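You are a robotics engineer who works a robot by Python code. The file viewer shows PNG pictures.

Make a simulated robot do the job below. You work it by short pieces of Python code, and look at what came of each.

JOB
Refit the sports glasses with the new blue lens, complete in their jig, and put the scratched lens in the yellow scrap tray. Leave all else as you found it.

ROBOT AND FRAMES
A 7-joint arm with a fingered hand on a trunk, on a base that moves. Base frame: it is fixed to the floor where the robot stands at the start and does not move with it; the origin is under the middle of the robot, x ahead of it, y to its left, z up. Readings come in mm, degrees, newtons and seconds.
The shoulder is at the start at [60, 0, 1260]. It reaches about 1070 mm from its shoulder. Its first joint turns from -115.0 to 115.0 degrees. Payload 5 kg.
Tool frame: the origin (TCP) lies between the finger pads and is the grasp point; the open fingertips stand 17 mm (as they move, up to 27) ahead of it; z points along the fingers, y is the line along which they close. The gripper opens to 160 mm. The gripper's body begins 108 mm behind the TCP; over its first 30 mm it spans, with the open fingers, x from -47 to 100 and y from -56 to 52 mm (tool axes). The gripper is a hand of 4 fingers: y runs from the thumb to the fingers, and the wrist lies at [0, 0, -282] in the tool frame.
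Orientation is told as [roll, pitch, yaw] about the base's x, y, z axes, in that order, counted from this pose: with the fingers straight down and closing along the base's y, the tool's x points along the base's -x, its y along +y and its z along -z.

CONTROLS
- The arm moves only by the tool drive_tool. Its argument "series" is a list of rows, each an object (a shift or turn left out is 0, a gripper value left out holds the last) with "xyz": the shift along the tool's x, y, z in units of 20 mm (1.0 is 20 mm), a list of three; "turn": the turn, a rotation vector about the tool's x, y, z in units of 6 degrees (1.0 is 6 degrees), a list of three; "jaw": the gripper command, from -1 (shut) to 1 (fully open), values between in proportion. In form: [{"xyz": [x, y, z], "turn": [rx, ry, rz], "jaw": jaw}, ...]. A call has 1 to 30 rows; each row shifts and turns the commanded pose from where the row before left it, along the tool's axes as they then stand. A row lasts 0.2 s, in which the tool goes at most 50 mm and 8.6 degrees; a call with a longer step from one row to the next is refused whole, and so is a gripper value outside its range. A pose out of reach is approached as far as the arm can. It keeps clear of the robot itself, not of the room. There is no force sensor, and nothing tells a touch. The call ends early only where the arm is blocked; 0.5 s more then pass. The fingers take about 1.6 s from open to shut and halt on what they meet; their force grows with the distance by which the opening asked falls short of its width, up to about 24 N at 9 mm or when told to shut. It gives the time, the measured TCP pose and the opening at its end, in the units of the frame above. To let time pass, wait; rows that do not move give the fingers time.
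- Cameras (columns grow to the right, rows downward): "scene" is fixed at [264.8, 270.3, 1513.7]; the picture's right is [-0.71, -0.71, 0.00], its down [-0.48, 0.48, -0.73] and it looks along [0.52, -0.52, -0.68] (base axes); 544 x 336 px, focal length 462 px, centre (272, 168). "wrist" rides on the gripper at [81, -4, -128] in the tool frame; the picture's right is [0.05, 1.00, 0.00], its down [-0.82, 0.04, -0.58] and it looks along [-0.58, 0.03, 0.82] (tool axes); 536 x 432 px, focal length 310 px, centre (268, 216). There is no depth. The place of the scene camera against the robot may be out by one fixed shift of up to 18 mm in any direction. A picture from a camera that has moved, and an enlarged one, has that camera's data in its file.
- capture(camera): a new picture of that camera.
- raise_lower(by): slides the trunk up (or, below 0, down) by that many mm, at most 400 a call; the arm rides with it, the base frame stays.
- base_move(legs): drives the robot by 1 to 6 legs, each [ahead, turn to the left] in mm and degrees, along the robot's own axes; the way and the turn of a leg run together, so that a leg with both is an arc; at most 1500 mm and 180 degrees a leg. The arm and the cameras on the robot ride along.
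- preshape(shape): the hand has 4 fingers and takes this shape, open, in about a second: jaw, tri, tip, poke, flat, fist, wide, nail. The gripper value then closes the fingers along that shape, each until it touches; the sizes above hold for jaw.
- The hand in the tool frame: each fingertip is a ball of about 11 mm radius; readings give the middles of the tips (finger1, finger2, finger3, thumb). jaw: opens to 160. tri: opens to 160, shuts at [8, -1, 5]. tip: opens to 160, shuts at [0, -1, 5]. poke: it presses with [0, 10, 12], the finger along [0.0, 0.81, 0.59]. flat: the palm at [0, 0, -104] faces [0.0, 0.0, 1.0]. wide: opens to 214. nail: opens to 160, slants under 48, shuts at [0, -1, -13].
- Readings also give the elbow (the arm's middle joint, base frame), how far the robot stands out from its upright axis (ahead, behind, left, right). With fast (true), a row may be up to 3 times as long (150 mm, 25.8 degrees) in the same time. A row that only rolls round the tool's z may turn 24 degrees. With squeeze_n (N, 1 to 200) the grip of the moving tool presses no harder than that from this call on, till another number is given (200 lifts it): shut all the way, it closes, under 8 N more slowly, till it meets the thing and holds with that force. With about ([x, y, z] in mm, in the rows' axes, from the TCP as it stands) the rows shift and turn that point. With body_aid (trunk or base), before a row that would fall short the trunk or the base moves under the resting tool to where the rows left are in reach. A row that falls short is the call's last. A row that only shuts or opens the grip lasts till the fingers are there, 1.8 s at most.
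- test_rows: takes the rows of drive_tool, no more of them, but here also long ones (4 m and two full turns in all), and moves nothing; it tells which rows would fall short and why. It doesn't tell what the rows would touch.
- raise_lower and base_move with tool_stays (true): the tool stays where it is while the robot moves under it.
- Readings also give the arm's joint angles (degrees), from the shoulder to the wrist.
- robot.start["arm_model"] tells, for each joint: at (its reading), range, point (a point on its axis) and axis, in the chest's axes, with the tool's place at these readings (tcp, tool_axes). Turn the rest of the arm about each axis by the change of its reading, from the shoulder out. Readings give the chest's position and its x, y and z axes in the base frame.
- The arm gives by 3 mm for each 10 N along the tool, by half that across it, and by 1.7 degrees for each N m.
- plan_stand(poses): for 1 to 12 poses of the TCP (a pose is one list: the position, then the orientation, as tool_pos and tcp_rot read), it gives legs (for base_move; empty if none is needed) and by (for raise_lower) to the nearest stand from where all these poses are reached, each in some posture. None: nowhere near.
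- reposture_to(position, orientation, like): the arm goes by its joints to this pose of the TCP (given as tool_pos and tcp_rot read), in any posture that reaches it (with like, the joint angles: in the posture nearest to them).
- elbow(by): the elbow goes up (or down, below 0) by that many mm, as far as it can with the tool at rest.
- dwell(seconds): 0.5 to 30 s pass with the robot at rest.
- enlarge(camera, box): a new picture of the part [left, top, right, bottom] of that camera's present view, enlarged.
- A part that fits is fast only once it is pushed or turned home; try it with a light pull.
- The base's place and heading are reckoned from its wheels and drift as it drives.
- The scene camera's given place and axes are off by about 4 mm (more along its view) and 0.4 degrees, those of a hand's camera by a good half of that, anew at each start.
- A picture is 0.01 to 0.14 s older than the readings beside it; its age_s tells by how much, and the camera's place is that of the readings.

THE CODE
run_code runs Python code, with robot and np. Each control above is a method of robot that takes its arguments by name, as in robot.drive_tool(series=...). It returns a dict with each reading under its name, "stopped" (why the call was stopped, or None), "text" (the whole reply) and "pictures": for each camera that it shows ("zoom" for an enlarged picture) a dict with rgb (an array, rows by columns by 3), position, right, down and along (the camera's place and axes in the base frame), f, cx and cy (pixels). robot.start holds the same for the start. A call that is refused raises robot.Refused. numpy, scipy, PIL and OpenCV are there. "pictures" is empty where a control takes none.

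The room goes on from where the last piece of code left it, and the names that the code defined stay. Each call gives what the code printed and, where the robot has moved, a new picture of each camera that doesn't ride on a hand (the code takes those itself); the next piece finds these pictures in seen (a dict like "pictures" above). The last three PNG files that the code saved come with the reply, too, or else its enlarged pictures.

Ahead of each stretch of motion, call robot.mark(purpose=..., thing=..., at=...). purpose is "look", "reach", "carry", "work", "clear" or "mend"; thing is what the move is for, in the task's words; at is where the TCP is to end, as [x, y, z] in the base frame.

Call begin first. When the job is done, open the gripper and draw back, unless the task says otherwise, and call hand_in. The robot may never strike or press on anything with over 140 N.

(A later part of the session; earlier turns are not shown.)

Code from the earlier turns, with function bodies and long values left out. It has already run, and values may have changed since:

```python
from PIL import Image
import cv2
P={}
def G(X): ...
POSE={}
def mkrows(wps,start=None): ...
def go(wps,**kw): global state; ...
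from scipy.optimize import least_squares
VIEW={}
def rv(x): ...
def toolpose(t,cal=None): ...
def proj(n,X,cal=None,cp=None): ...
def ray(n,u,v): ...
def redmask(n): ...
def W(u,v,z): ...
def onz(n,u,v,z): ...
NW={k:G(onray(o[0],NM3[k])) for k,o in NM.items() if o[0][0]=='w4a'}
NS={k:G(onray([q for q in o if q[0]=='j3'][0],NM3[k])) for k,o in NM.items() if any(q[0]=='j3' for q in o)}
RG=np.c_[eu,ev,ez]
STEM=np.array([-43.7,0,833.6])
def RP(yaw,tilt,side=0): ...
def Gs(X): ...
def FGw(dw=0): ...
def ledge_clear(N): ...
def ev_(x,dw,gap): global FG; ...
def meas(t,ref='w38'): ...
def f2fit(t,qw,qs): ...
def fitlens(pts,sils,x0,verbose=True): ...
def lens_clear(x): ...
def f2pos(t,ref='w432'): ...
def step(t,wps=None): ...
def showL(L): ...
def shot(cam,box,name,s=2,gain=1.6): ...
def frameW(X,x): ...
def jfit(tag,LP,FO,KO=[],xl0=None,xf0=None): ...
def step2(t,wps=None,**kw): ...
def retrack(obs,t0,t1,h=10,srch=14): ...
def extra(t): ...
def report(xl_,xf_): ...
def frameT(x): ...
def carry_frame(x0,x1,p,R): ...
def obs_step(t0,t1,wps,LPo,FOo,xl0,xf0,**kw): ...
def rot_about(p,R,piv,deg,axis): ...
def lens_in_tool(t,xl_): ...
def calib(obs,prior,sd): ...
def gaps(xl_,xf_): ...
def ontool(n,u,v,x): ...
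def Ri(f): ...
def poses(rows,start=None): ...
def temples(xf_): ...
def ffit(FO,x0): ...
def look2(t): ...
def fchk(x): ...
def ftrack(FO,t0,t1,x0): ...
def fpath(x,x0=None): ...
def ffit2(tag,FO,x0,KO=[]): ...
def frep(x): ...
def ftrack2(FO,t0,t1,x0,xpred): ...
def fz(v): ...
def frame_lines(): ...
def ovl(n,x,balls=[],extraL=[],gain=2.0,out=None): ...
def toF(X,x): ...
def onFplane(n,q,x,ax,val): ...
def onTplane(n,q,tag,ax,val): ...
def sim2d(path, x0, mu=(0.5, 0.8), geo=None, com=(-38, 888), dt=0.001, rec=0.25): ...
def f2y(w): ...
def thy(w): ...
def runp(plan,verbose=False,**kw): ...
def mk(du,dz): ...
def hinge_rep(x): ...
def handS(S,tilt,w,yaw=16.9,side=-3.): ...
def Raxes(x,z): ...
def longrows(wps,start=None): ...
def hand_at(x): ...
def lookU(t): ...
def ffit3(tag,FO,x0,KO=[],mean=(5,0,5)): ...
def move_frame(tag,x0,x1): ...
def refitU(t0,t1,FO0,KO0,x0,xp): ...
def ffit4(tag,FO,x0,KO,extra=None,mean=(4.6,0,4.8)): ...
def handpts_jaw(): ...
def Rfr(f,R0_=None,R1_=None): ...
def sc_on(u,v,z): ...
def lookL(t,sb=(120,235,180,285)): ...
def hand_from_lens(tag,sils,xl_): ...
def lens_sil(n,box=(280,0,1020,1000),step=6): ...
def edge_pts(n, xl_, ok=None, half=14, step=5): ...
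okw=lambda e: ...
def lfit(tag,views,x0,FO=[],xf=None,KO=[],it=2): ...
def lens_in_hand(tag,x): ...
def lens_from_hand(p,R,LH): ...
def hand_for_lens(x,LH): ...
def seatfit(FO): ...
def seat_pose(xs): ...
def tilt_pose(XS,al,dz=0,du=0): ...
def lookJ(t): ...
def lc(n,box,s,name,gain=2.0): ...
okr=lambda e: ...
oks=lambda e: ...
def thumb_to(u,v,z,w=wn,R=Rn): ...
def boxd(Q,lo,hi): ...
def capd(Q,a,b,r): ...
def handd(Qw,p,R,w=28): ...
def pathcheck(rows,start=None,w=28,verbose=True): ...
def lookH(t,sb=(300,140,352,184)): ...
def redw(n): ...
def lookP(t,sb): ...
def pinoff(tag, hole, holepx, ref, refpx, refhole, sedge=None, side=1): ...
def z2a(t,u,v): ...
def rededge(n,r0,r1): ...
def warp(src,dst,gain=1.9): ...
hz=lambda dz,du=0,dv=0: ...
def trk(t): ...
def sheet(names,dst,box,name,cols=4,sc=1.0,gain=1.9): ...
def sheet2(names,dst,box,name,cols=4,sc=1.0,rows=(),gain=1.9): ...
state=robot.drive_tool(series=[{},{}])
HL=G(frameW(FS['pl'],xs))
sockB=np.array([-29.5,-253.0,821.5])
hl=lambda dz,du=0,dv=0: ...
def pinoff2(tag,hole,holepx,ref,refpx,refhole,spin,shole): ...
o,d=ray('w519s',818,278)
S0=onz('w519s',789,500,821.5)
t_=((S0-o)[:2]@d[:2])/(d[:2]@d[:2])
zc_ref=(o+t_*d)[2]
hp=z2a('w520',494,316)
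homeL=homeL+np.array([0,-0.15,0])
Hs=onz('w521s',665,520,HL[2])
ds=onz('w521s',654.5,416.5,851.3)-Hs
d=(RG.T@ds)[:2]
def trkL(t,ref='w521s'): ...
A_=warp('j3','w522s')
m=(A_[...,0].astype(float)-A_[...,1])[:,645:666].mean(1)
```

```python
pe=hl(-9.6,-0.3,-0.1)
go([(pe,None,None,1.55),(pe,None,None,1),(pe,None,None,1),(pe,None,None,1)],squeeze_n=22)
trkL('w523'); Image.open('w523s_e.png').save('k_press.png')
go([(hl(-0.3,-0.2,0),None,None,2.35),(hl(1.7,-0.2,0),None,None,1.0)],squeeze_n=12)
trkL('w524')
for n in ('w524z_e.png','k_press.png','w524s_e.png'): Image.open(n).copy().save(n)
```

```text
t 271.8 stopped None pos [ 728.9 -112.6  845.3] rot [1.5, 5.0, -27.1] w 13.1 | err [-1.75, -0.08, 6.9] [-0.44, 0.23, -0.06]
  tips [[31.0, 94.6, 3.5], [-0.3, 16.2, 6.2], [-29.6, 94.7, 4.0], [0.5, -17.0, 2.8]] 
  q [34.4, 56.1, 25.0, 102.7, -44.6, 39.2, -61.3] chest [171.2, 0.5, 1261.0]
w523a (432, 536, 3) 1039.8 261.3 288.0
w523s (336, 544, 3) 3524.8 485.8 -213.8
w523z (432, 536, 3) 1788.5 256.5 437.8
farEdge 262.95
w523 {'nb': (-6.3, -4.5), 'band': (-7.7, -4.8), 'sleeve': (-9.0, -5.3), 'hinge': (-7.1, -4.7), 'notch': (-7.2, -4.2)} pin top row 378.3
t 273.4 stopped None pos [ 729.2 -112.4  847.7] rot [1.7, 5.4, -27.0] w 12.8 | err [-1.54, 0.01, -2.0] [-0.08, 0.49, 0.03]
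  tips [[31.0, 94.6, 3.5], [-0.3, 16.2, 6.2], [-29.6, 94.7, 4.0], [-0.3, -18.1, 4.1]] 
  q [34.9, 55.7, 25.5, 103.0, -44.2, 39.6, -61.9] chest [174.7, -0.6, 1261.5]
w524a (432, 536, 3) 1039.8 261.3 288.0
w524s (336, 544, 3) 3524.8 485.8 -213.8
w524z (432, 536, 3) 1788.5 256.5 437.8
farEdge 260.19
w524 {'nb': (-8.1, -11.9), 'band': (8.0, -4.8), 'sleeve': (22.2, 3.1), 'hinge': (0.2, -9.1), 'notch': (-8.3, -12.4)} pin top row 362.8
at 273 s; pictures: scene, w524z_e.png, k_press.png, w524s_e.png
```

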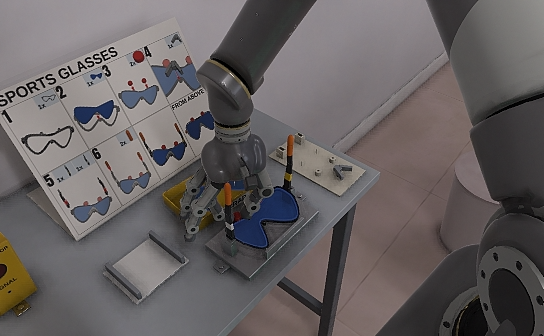

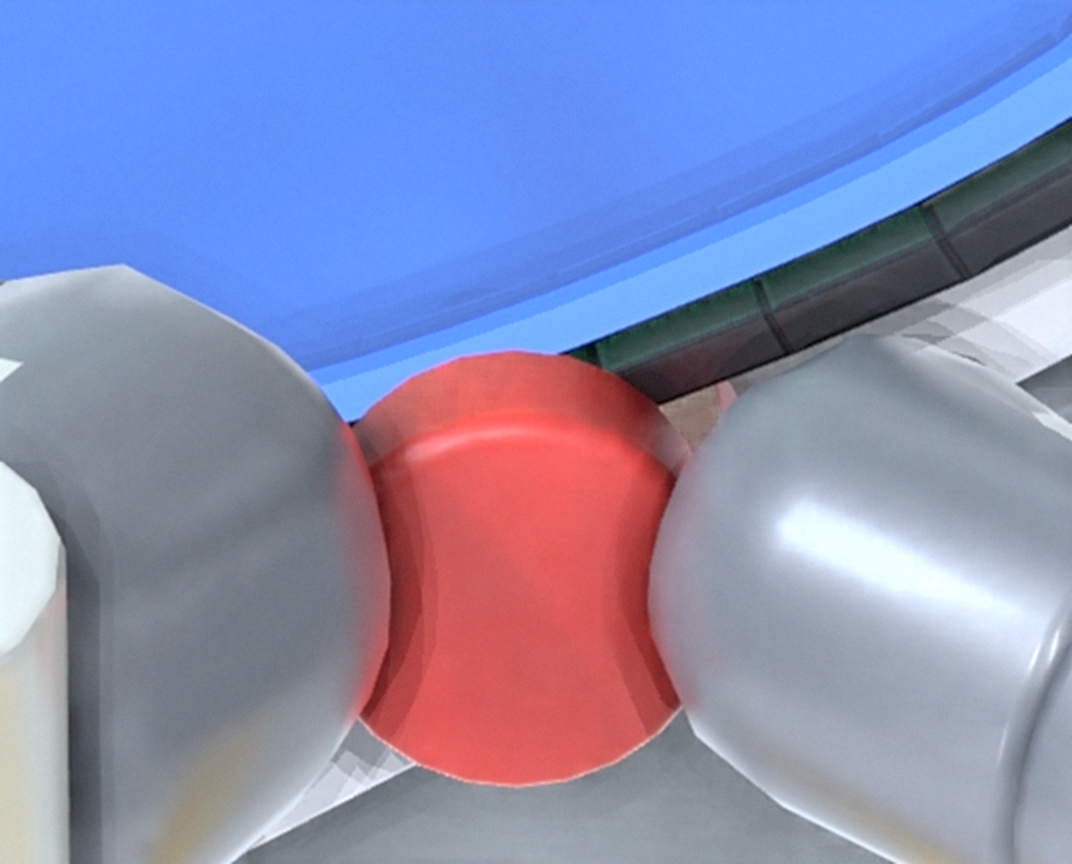

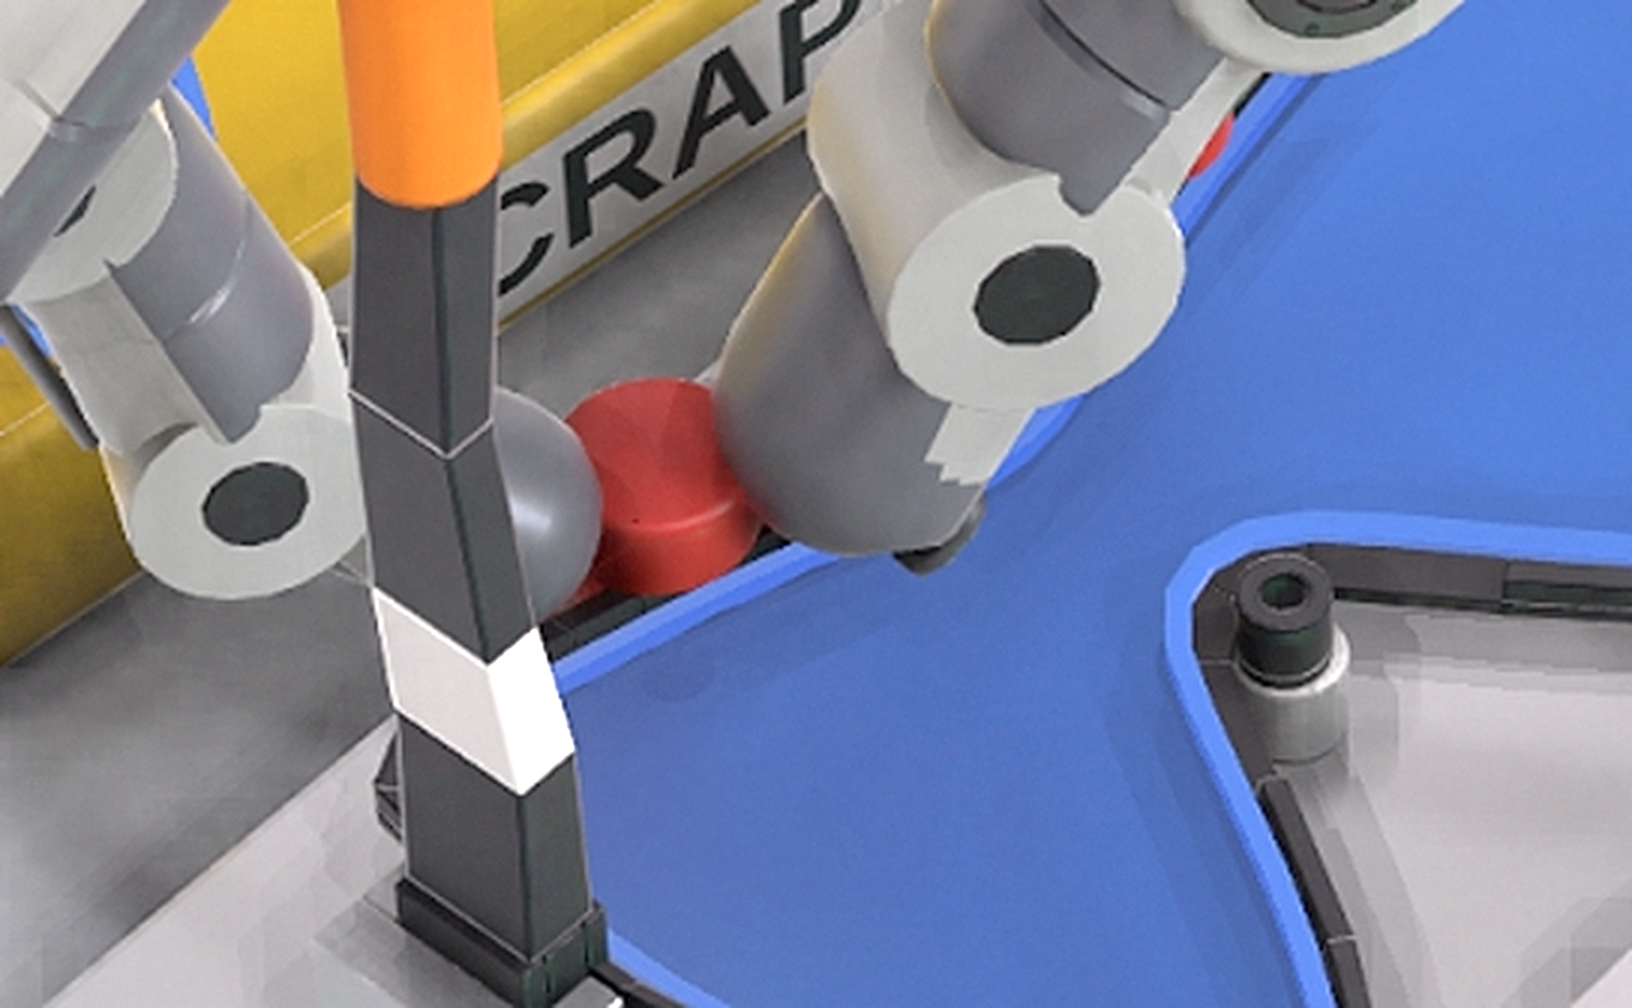

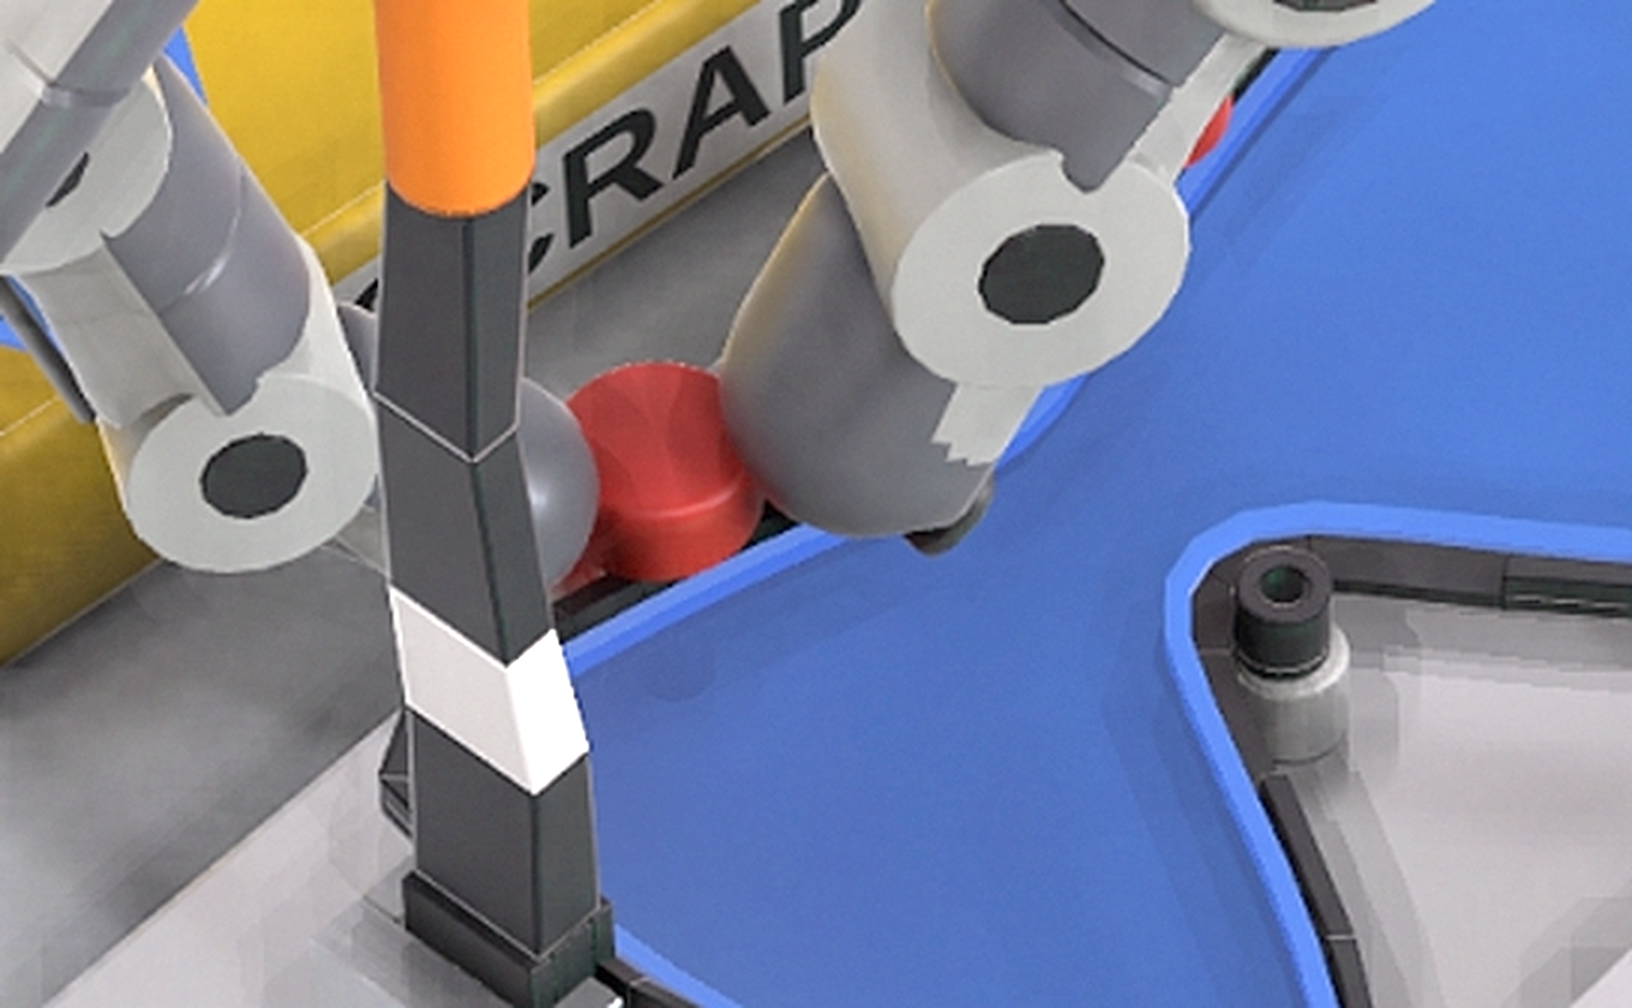

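```python
robot.mark(purpose='clear',thing='second red pin',at=[float(a) for a in hl(-0.6)])
pd=hl(-0.6,-0.45,0)
go([(pd,None,None,1.2),(pd,None,26,1),(pd,None,None,1)])
trkL('w525')
print({k:np.round(v,1).tolist() for k,v in NW.items()},{k:np.round(v,1).tolist() for k,v in NS.items()},STEM)
RPn=RP(2,5,0); hovN=W(-61.2,-223.1,854)
wps=[(hl(14,0.3,-0.5),None,None,8),(W(2,25,905),RP(56,2,5),None,25),(W(1,8,995),RP(42,3,3),None,45),(W(-8,-15,1030),RP(34,3,3),None,45),(W(-22,-65,1040),RP(26,4,2),29,45),
     (W(-45,-150,1032),RP(14,4,1),None,45),(W(-59,-212,990),RP(5,5,0),None,45),(W(-61.2,-223.1,895),RPn,None,40),(hovN,None,None,15)]
rows,end=mkrows(wps); pathcheck(rows); print(robot.test_rows(series=rows)['text'][:40])
```

```text
t 275.4 stopped None pos [ 728.8 -113.3  847.4] rot [1.7, 5.4, -27.0] w 25.6 | err [-1.69, -0.87, 0.0] [-0.08, 0.49, 0.03]
  tips [[29.3, 124.4, -14.1], [0.3, 24.3, 6.9], [-30.3, 124.3, -15.5], [0.4, -24.7, 4.5]] 
  q [34.9, 55.9, 25.4, 103.0, -44.2, 39.4, -61.9] chest [174.7, -0.6, 1261.5]
w525a (432, 536, 3) 1039.8 261.3 288.0
w525s (336, 544, 3) 3524.8 485.8 -213.8
w525z (432, 536, 3) 1788.5 256.5 437.8
farEdge 259.19
w525 {'nb': (3.4, -3.1), 'band': (4.0, -3.3), 'sleeve': (4.2, -3.6), 'hinge': (3.7, -2.7), 'notch': (3.8, -3.0)} pin top row 379.1
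{'Ltto': [-62.8, 21.7, 844.3], 'Ltti': [-65.2, 17.0, 844.0], 'Ltbo': [-62.8, 21.9, 834.0], 'Lrto': [-37.0, 7.5, 844.5], 'Lrti': [-42.5, 3.3, 844.2], 'Rrto': [-36.9, -7.5, 844.4], 'Rrti': [-42.7, -3.2, 843.8], 'Rtto': [-62.5, -22.0, 844.6], 'Lrbo': [-36.7, 7.7, 834.3]} {'Ltto': [-62.3, 22.1, 844.3], 'Ltti': [-65.2, 17.2, 844.0], 'Ltbo': [-62.5, 22.1, 834.0], 'Ltbi': [-65.4, 17.4, 834.3], 'Lrto': [-37.2, 7.4, 844.5], 'Lrti': [-42.4, 3.2, 844.5], 'Rrto': [-37.1, -7.7, 844.4], 'Rrti': [-42.9, -3.4, 843.7], 'Rtto': [-62.6, -22.1, 844.7]} [-43.7   0.  833.6]
20 rows; clearance to temples {'body': (9.3, 0), 'wrist': (29.5, 0), 'cam': (16.9, 0), 'thumb': (22.2, 4), 'f2': (37.0, 10), 'spare': (16.1, 0)}
every row is in reach
fingertips at the
at 275 s; pictures: scene, w525a.png, w525z_e.png, w525s_e.png
```

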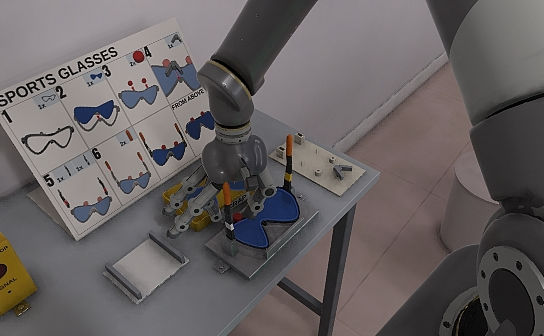

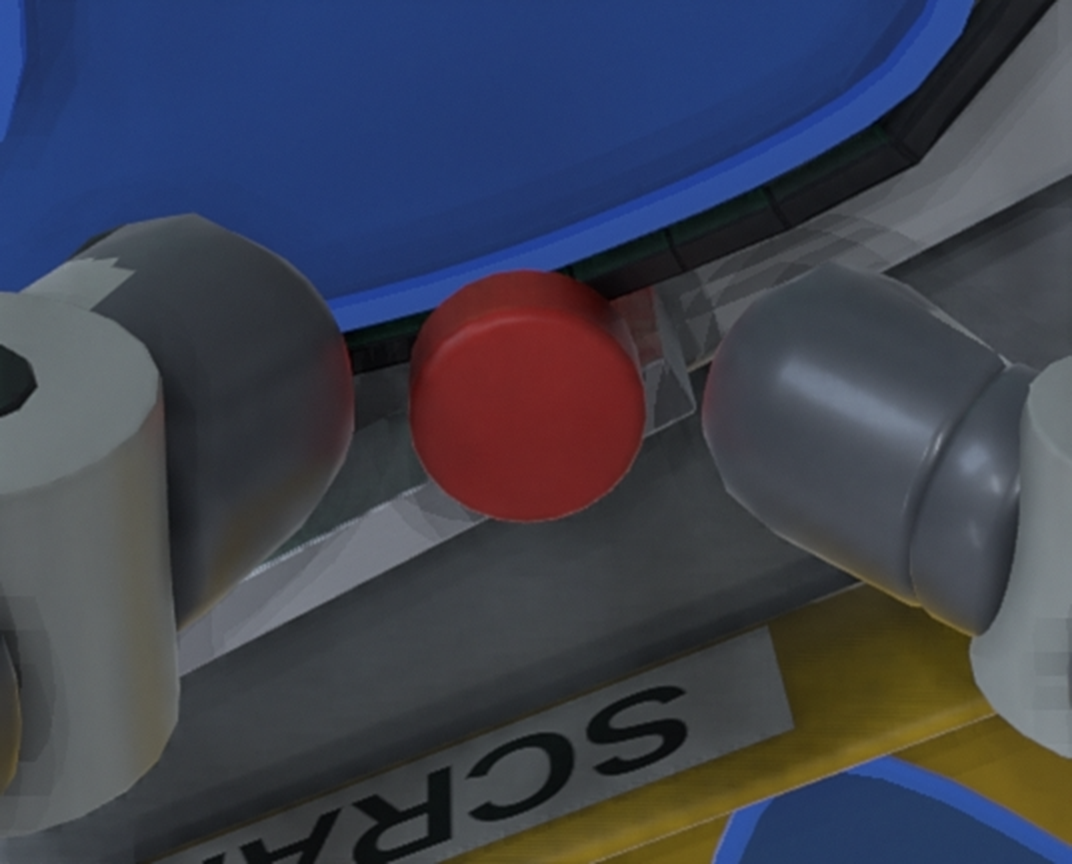

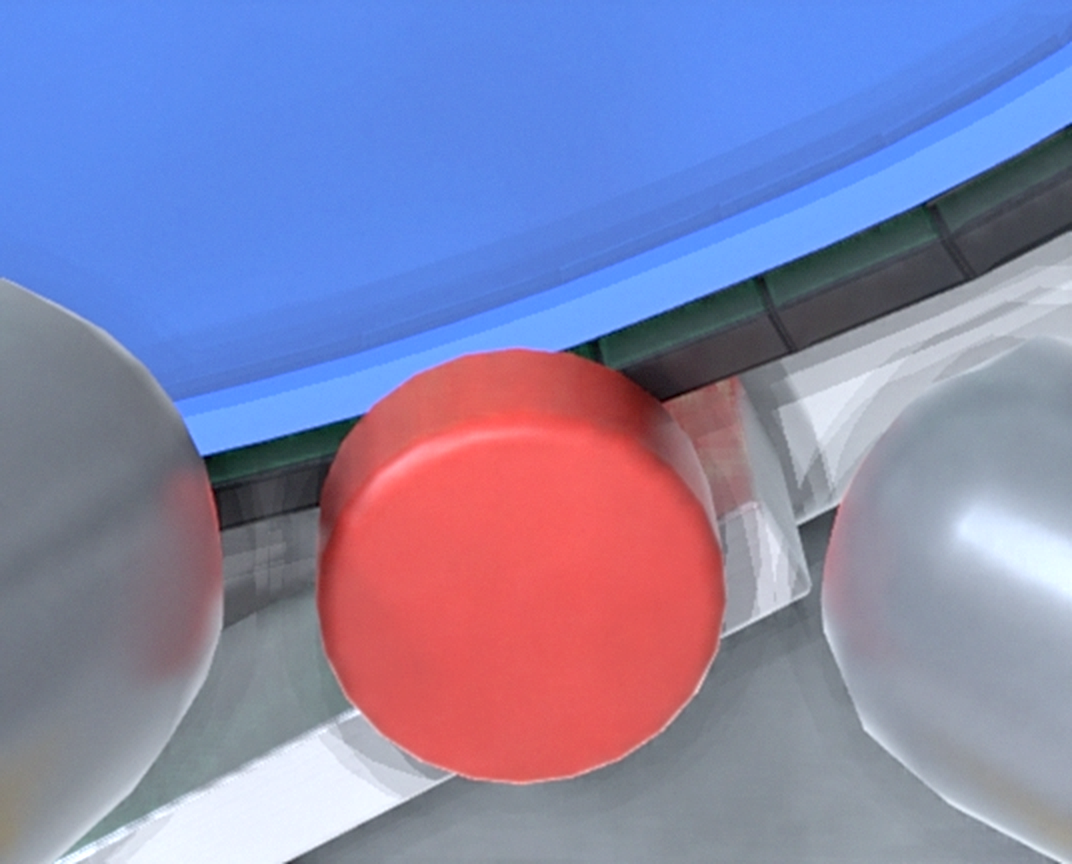

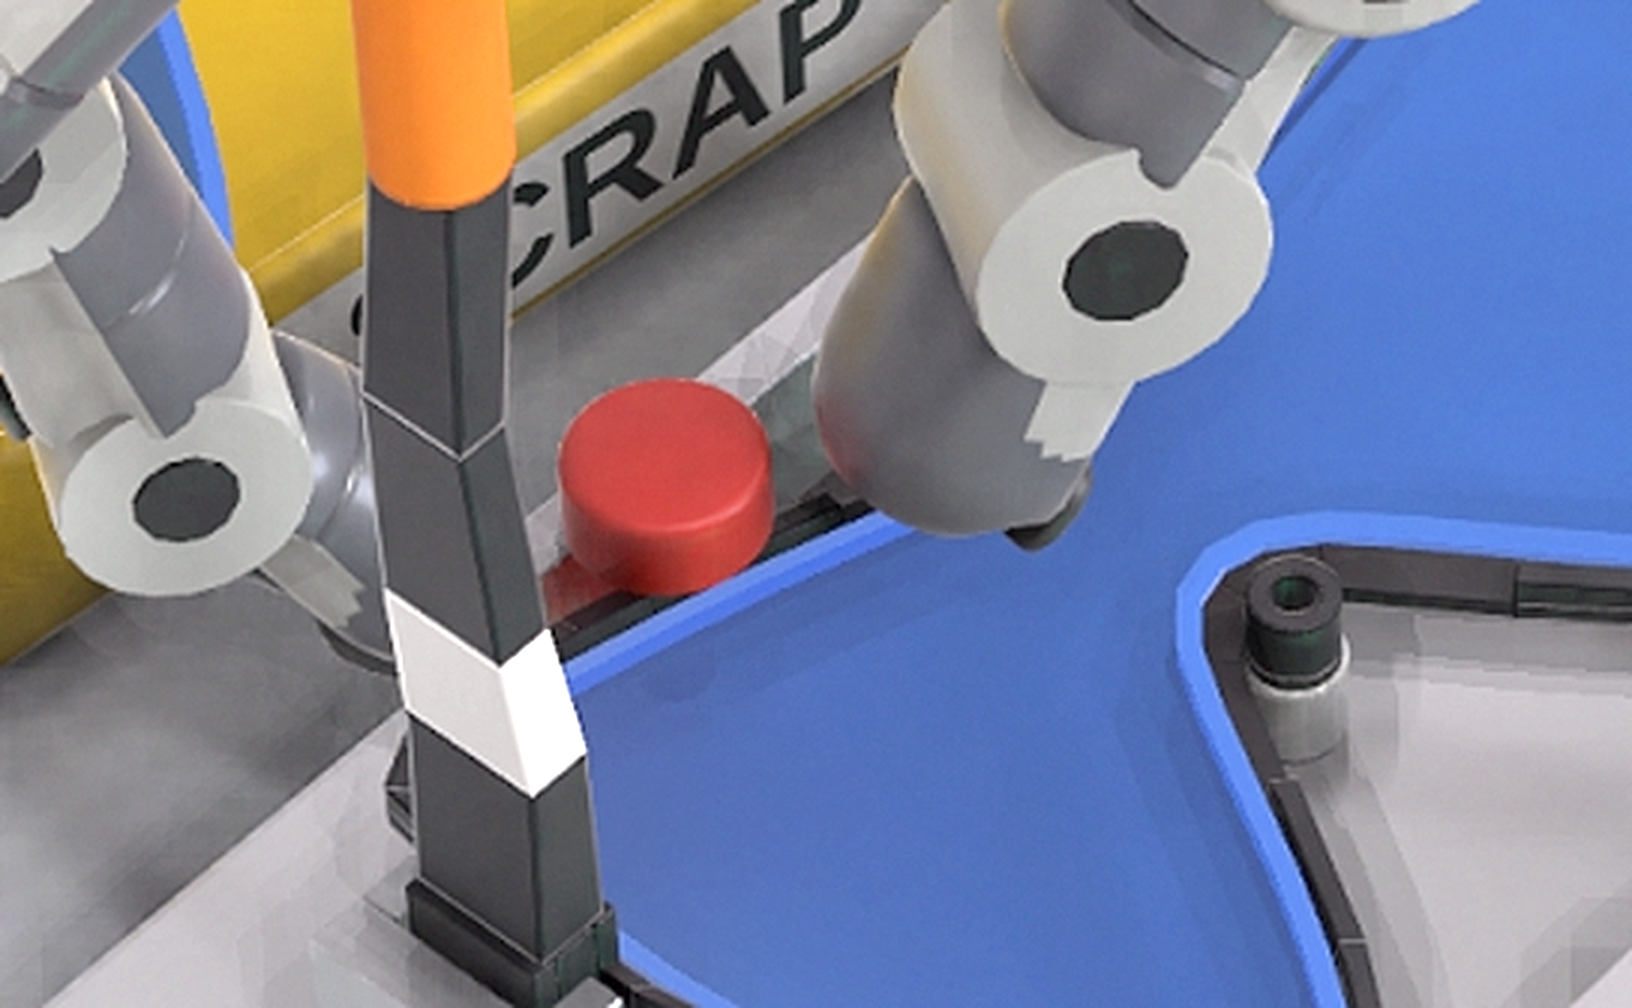

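```python
robot.mark(purpose='reach',thing='nose piece',at=[float(a) for a in W(-61.2,-223.1,830.7)])
go(wps,squeeze_n=10)
lookH('w526',sb=(318,146,362,190))
shot('wrist',(0,0,536,432),'w526f',2); VIEW['w526f']='w526'
for n in ('w526a.png','w526s_e.png','w526j_e.png'): Image.open(n).copy().save(n)
```

```text
t 279.9 stopped None pos [ 689.3 -369.9  852.6] rot [5.0, 0.0, -83.0] w 28.4 | err [-2.91, 0.61, -1.4] [-0.0, 0.0, 0.0]
  tips [[29.5, 124.6, -15.5], [-0.1, 25.2, 6.8], [-30.3, 124.3, -15.5], [0.3, -26.7, 3.6]] 
  q [53.1, 56.0, 16.1, 95.1, -28.4, 32.9, -42.0] chest [174.5, -0.6, 1261.1]
w526a (432, 536, 3) 1039.8 261.3 288.0
w526s (336, 544, 3) 3524.8 -247.3 168.0
w526j (336, 544, 3) 1938.6 272.0 -29.4
w526f (432, 536, 3) 310.5 268.0 216.0
at 280 s; pictures: scene, w526a.png, w526s_e.png, w526j_e.png
```

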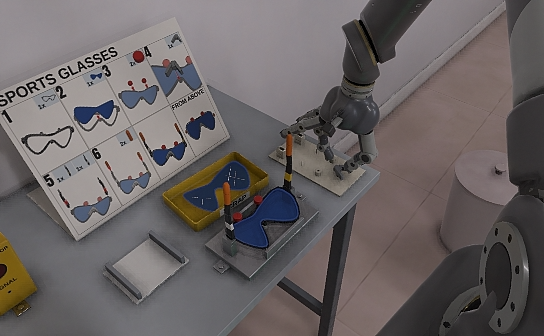

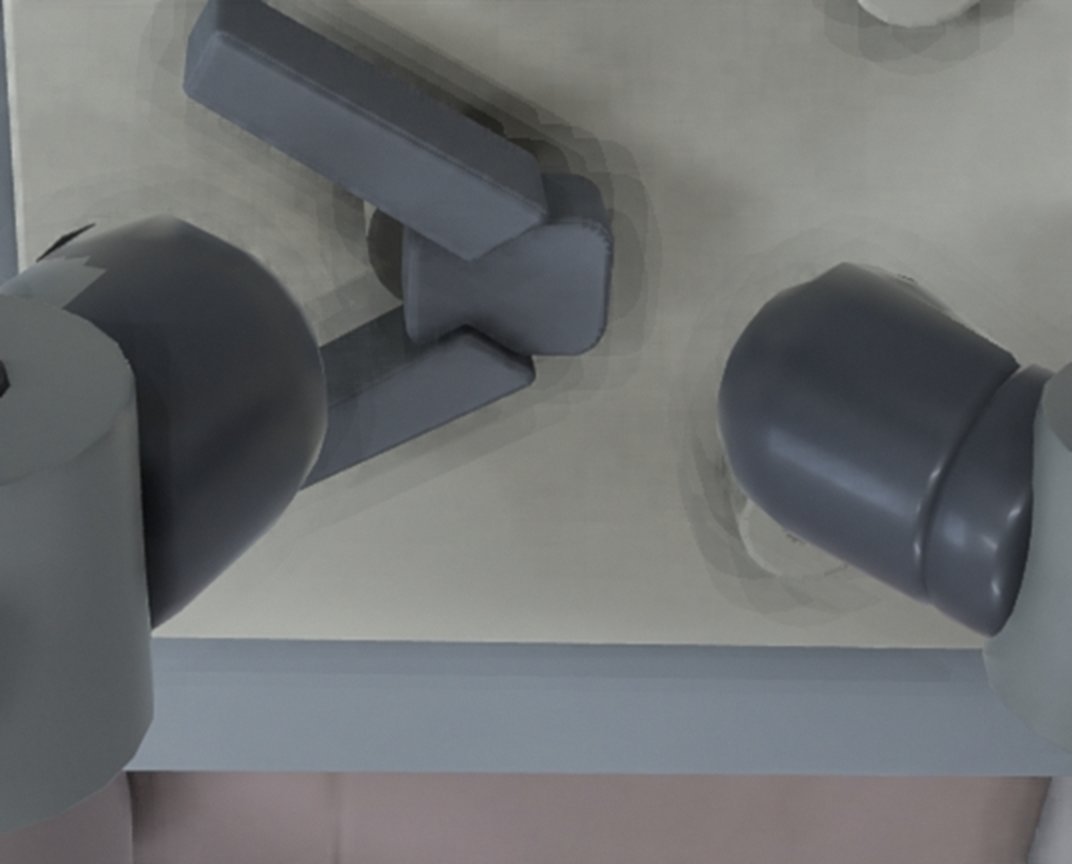

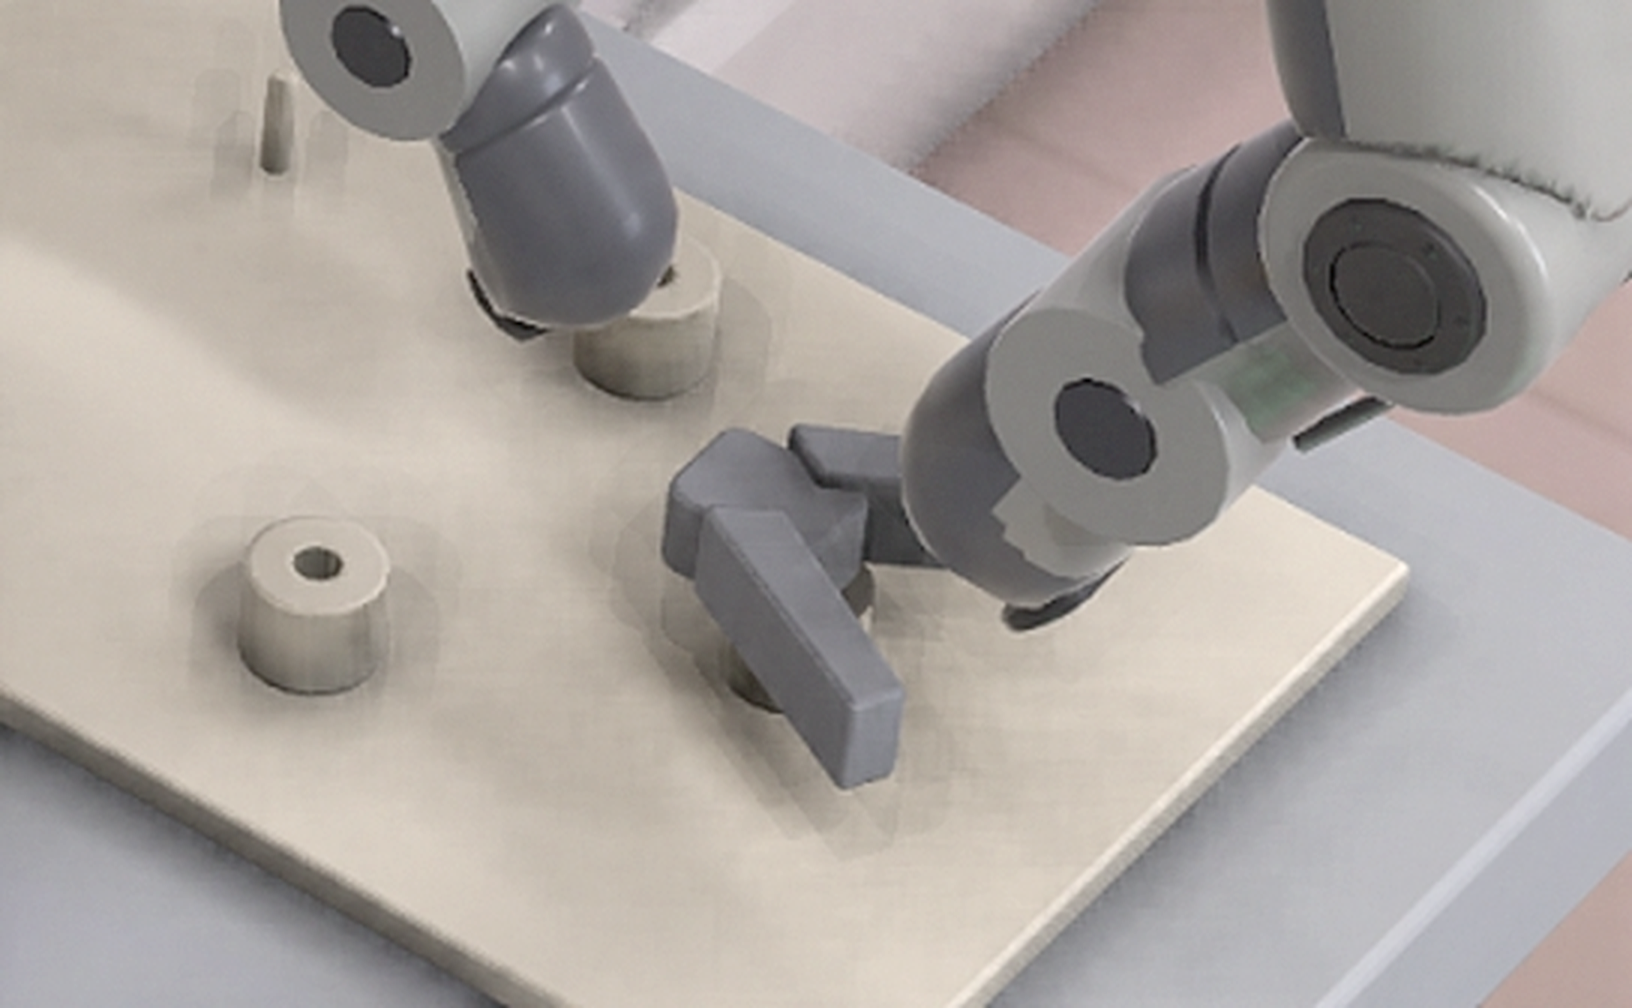

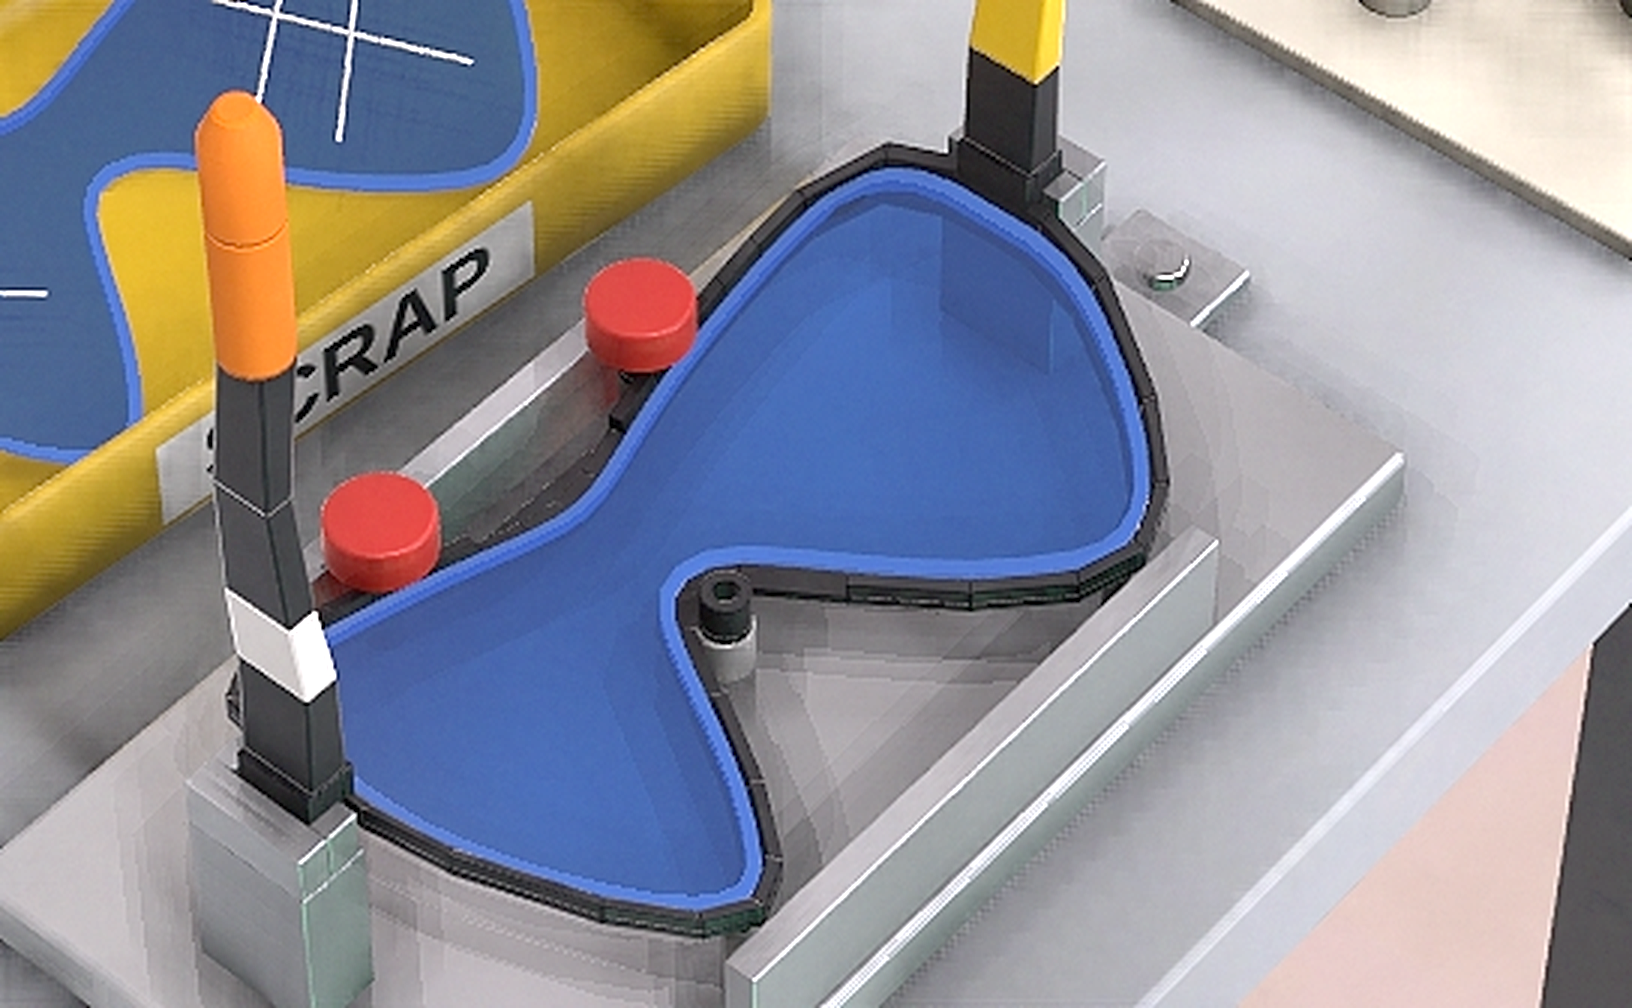

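```python
wobs={'Ltto':(216,30),'Ltti':(186,88),'Lrto':(546,215),'Lrti':(468,260),'Rrto':(534,375),'Rrti':(470,334)}
sobs={'Ltto':(850,706),'Ltti':(902,688),'Ltbo':(843,790),'Ltbi':(893,770),'Lrto':(706,508),'Lrti':(785,512),'Rrto':(795,427),'Rrti':(828,474)}
wobs={k:np.array(v,float) for k,v in wobs.items()}; sobs={k:np.array(v,float) for k,v in sobs.items()}
def fitnose2(wn,wobs,sn,sobs,X0,so=6):
    def Xw(x,m): return x[:3]+RG@rv(x[3:6])@(m-STEM)
    def f(x):
        r=[proj(wn,Xw(x,NW[k]))-q for k,q in wobs.items()]+[proj(sn,Xw(x,NS[k]))-q+x[6:8] for k,q in sobs.items()]; r.append(x[6:8]/so*2)
        return np.concatenate(r)/2
    s=least_squares(f,np.r_[X0,0,0,0,0,0]); C=np.linalg.pinv(s.jac.T@s.jac); p,R=toolpose(VIEW[wn])
    print('stem root G',G(s.x[:3]),'rot',s.x[3:6],'sceneoff',s.x[6:],'rms',np.sqrt(np.mean(s.fun**2))*2,'sd',np.sqrt(np.diag(C))[:6]); print('hand',G(p),'rel',G(s.x[:3])-G(p))
    return s.x
xn=fitnose2('w526a',wobs,'w526s',sobs,W(-66.5,-225,821.5))
p,R=toolpose('w526'); w=state['width']; th=p+R@np.array([0,-(w/2+11.7),-0.5]); f2=p+R@np.array([0,w/2+10.5,1])
ovl('w526s',None,balls=[(th,12.7),(f2,10.5)],gain=1.5)
for n in ('w8a','w10a','w13a'): Image.open(n+'.png').copy().save(n+'_c.png')
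ims=[np.array(Image.fromarray(np.clip((P[n]['rgb']/255*1.6)**0.8*255,0,255).astype(np.uint8))) for n in ('w5a','w7a','w8a','w9a','w10a','w13a')]
Image.fromarray(np.vstack([np.hstack(ims[i:i+3]) for i in (0,3)])).save('sh4.png'); Image.open('w526s_o.png').copy().save('w526s_o.png')
for t in ('w4','w5','w6','w7','w8','w9','w10'): print(t,G(POSE[t].get('c0',POSE[t]['cmdp'])),POSE[t]['tips'][1],POSE[t]['tips'][3])
```

```text
stem root G [ -66.14 -224.41  822.73] rot [-1.56  1.72  0.66] sceneoff [6.37 3.64] rms 2.9799041760778198 sd [0.15 0.33 0.59 0.61 0.58 0.21]
hand [ -62.62 -222.67  853.3 ] rel [ -3.52  -1.74 -30.57]
w4 [-39.6    1.18 843.7 ] [-0.1, 25.8, 5.9] [-0.9, -28.0, 4.0]
w5 [-39.6    1.18 843.7 ] [-0.6, 16.3, 6.4] [0.8, -20.1, 4.3]
w6 [-39.6    1.18 858.  ] [0.2, 4.7, 2.0] [0.9, -10.5, 1.2]
w7 [-39.6    0.99 842.4 ] [0.0, 23.7, 5.7] [-0.1, -26.0, 3.7]
w8 [-39.6    0.99 842.4 ] [0.6, 15.2, 5.4] [0.3, -19.9, 2.7]
w9 [-39.77   0.5  851.3 ] [-0.5, 13.9, 4.3] [0.5, -18.0, 3.2]
w10 [-39.8    0.99 900.  ] [-0.2, 13.5, 5.3] [0.5, -18.0, 3.2]
at 280 s; pictures: w13a_c.png, sh4.png, w526s_o.png
```

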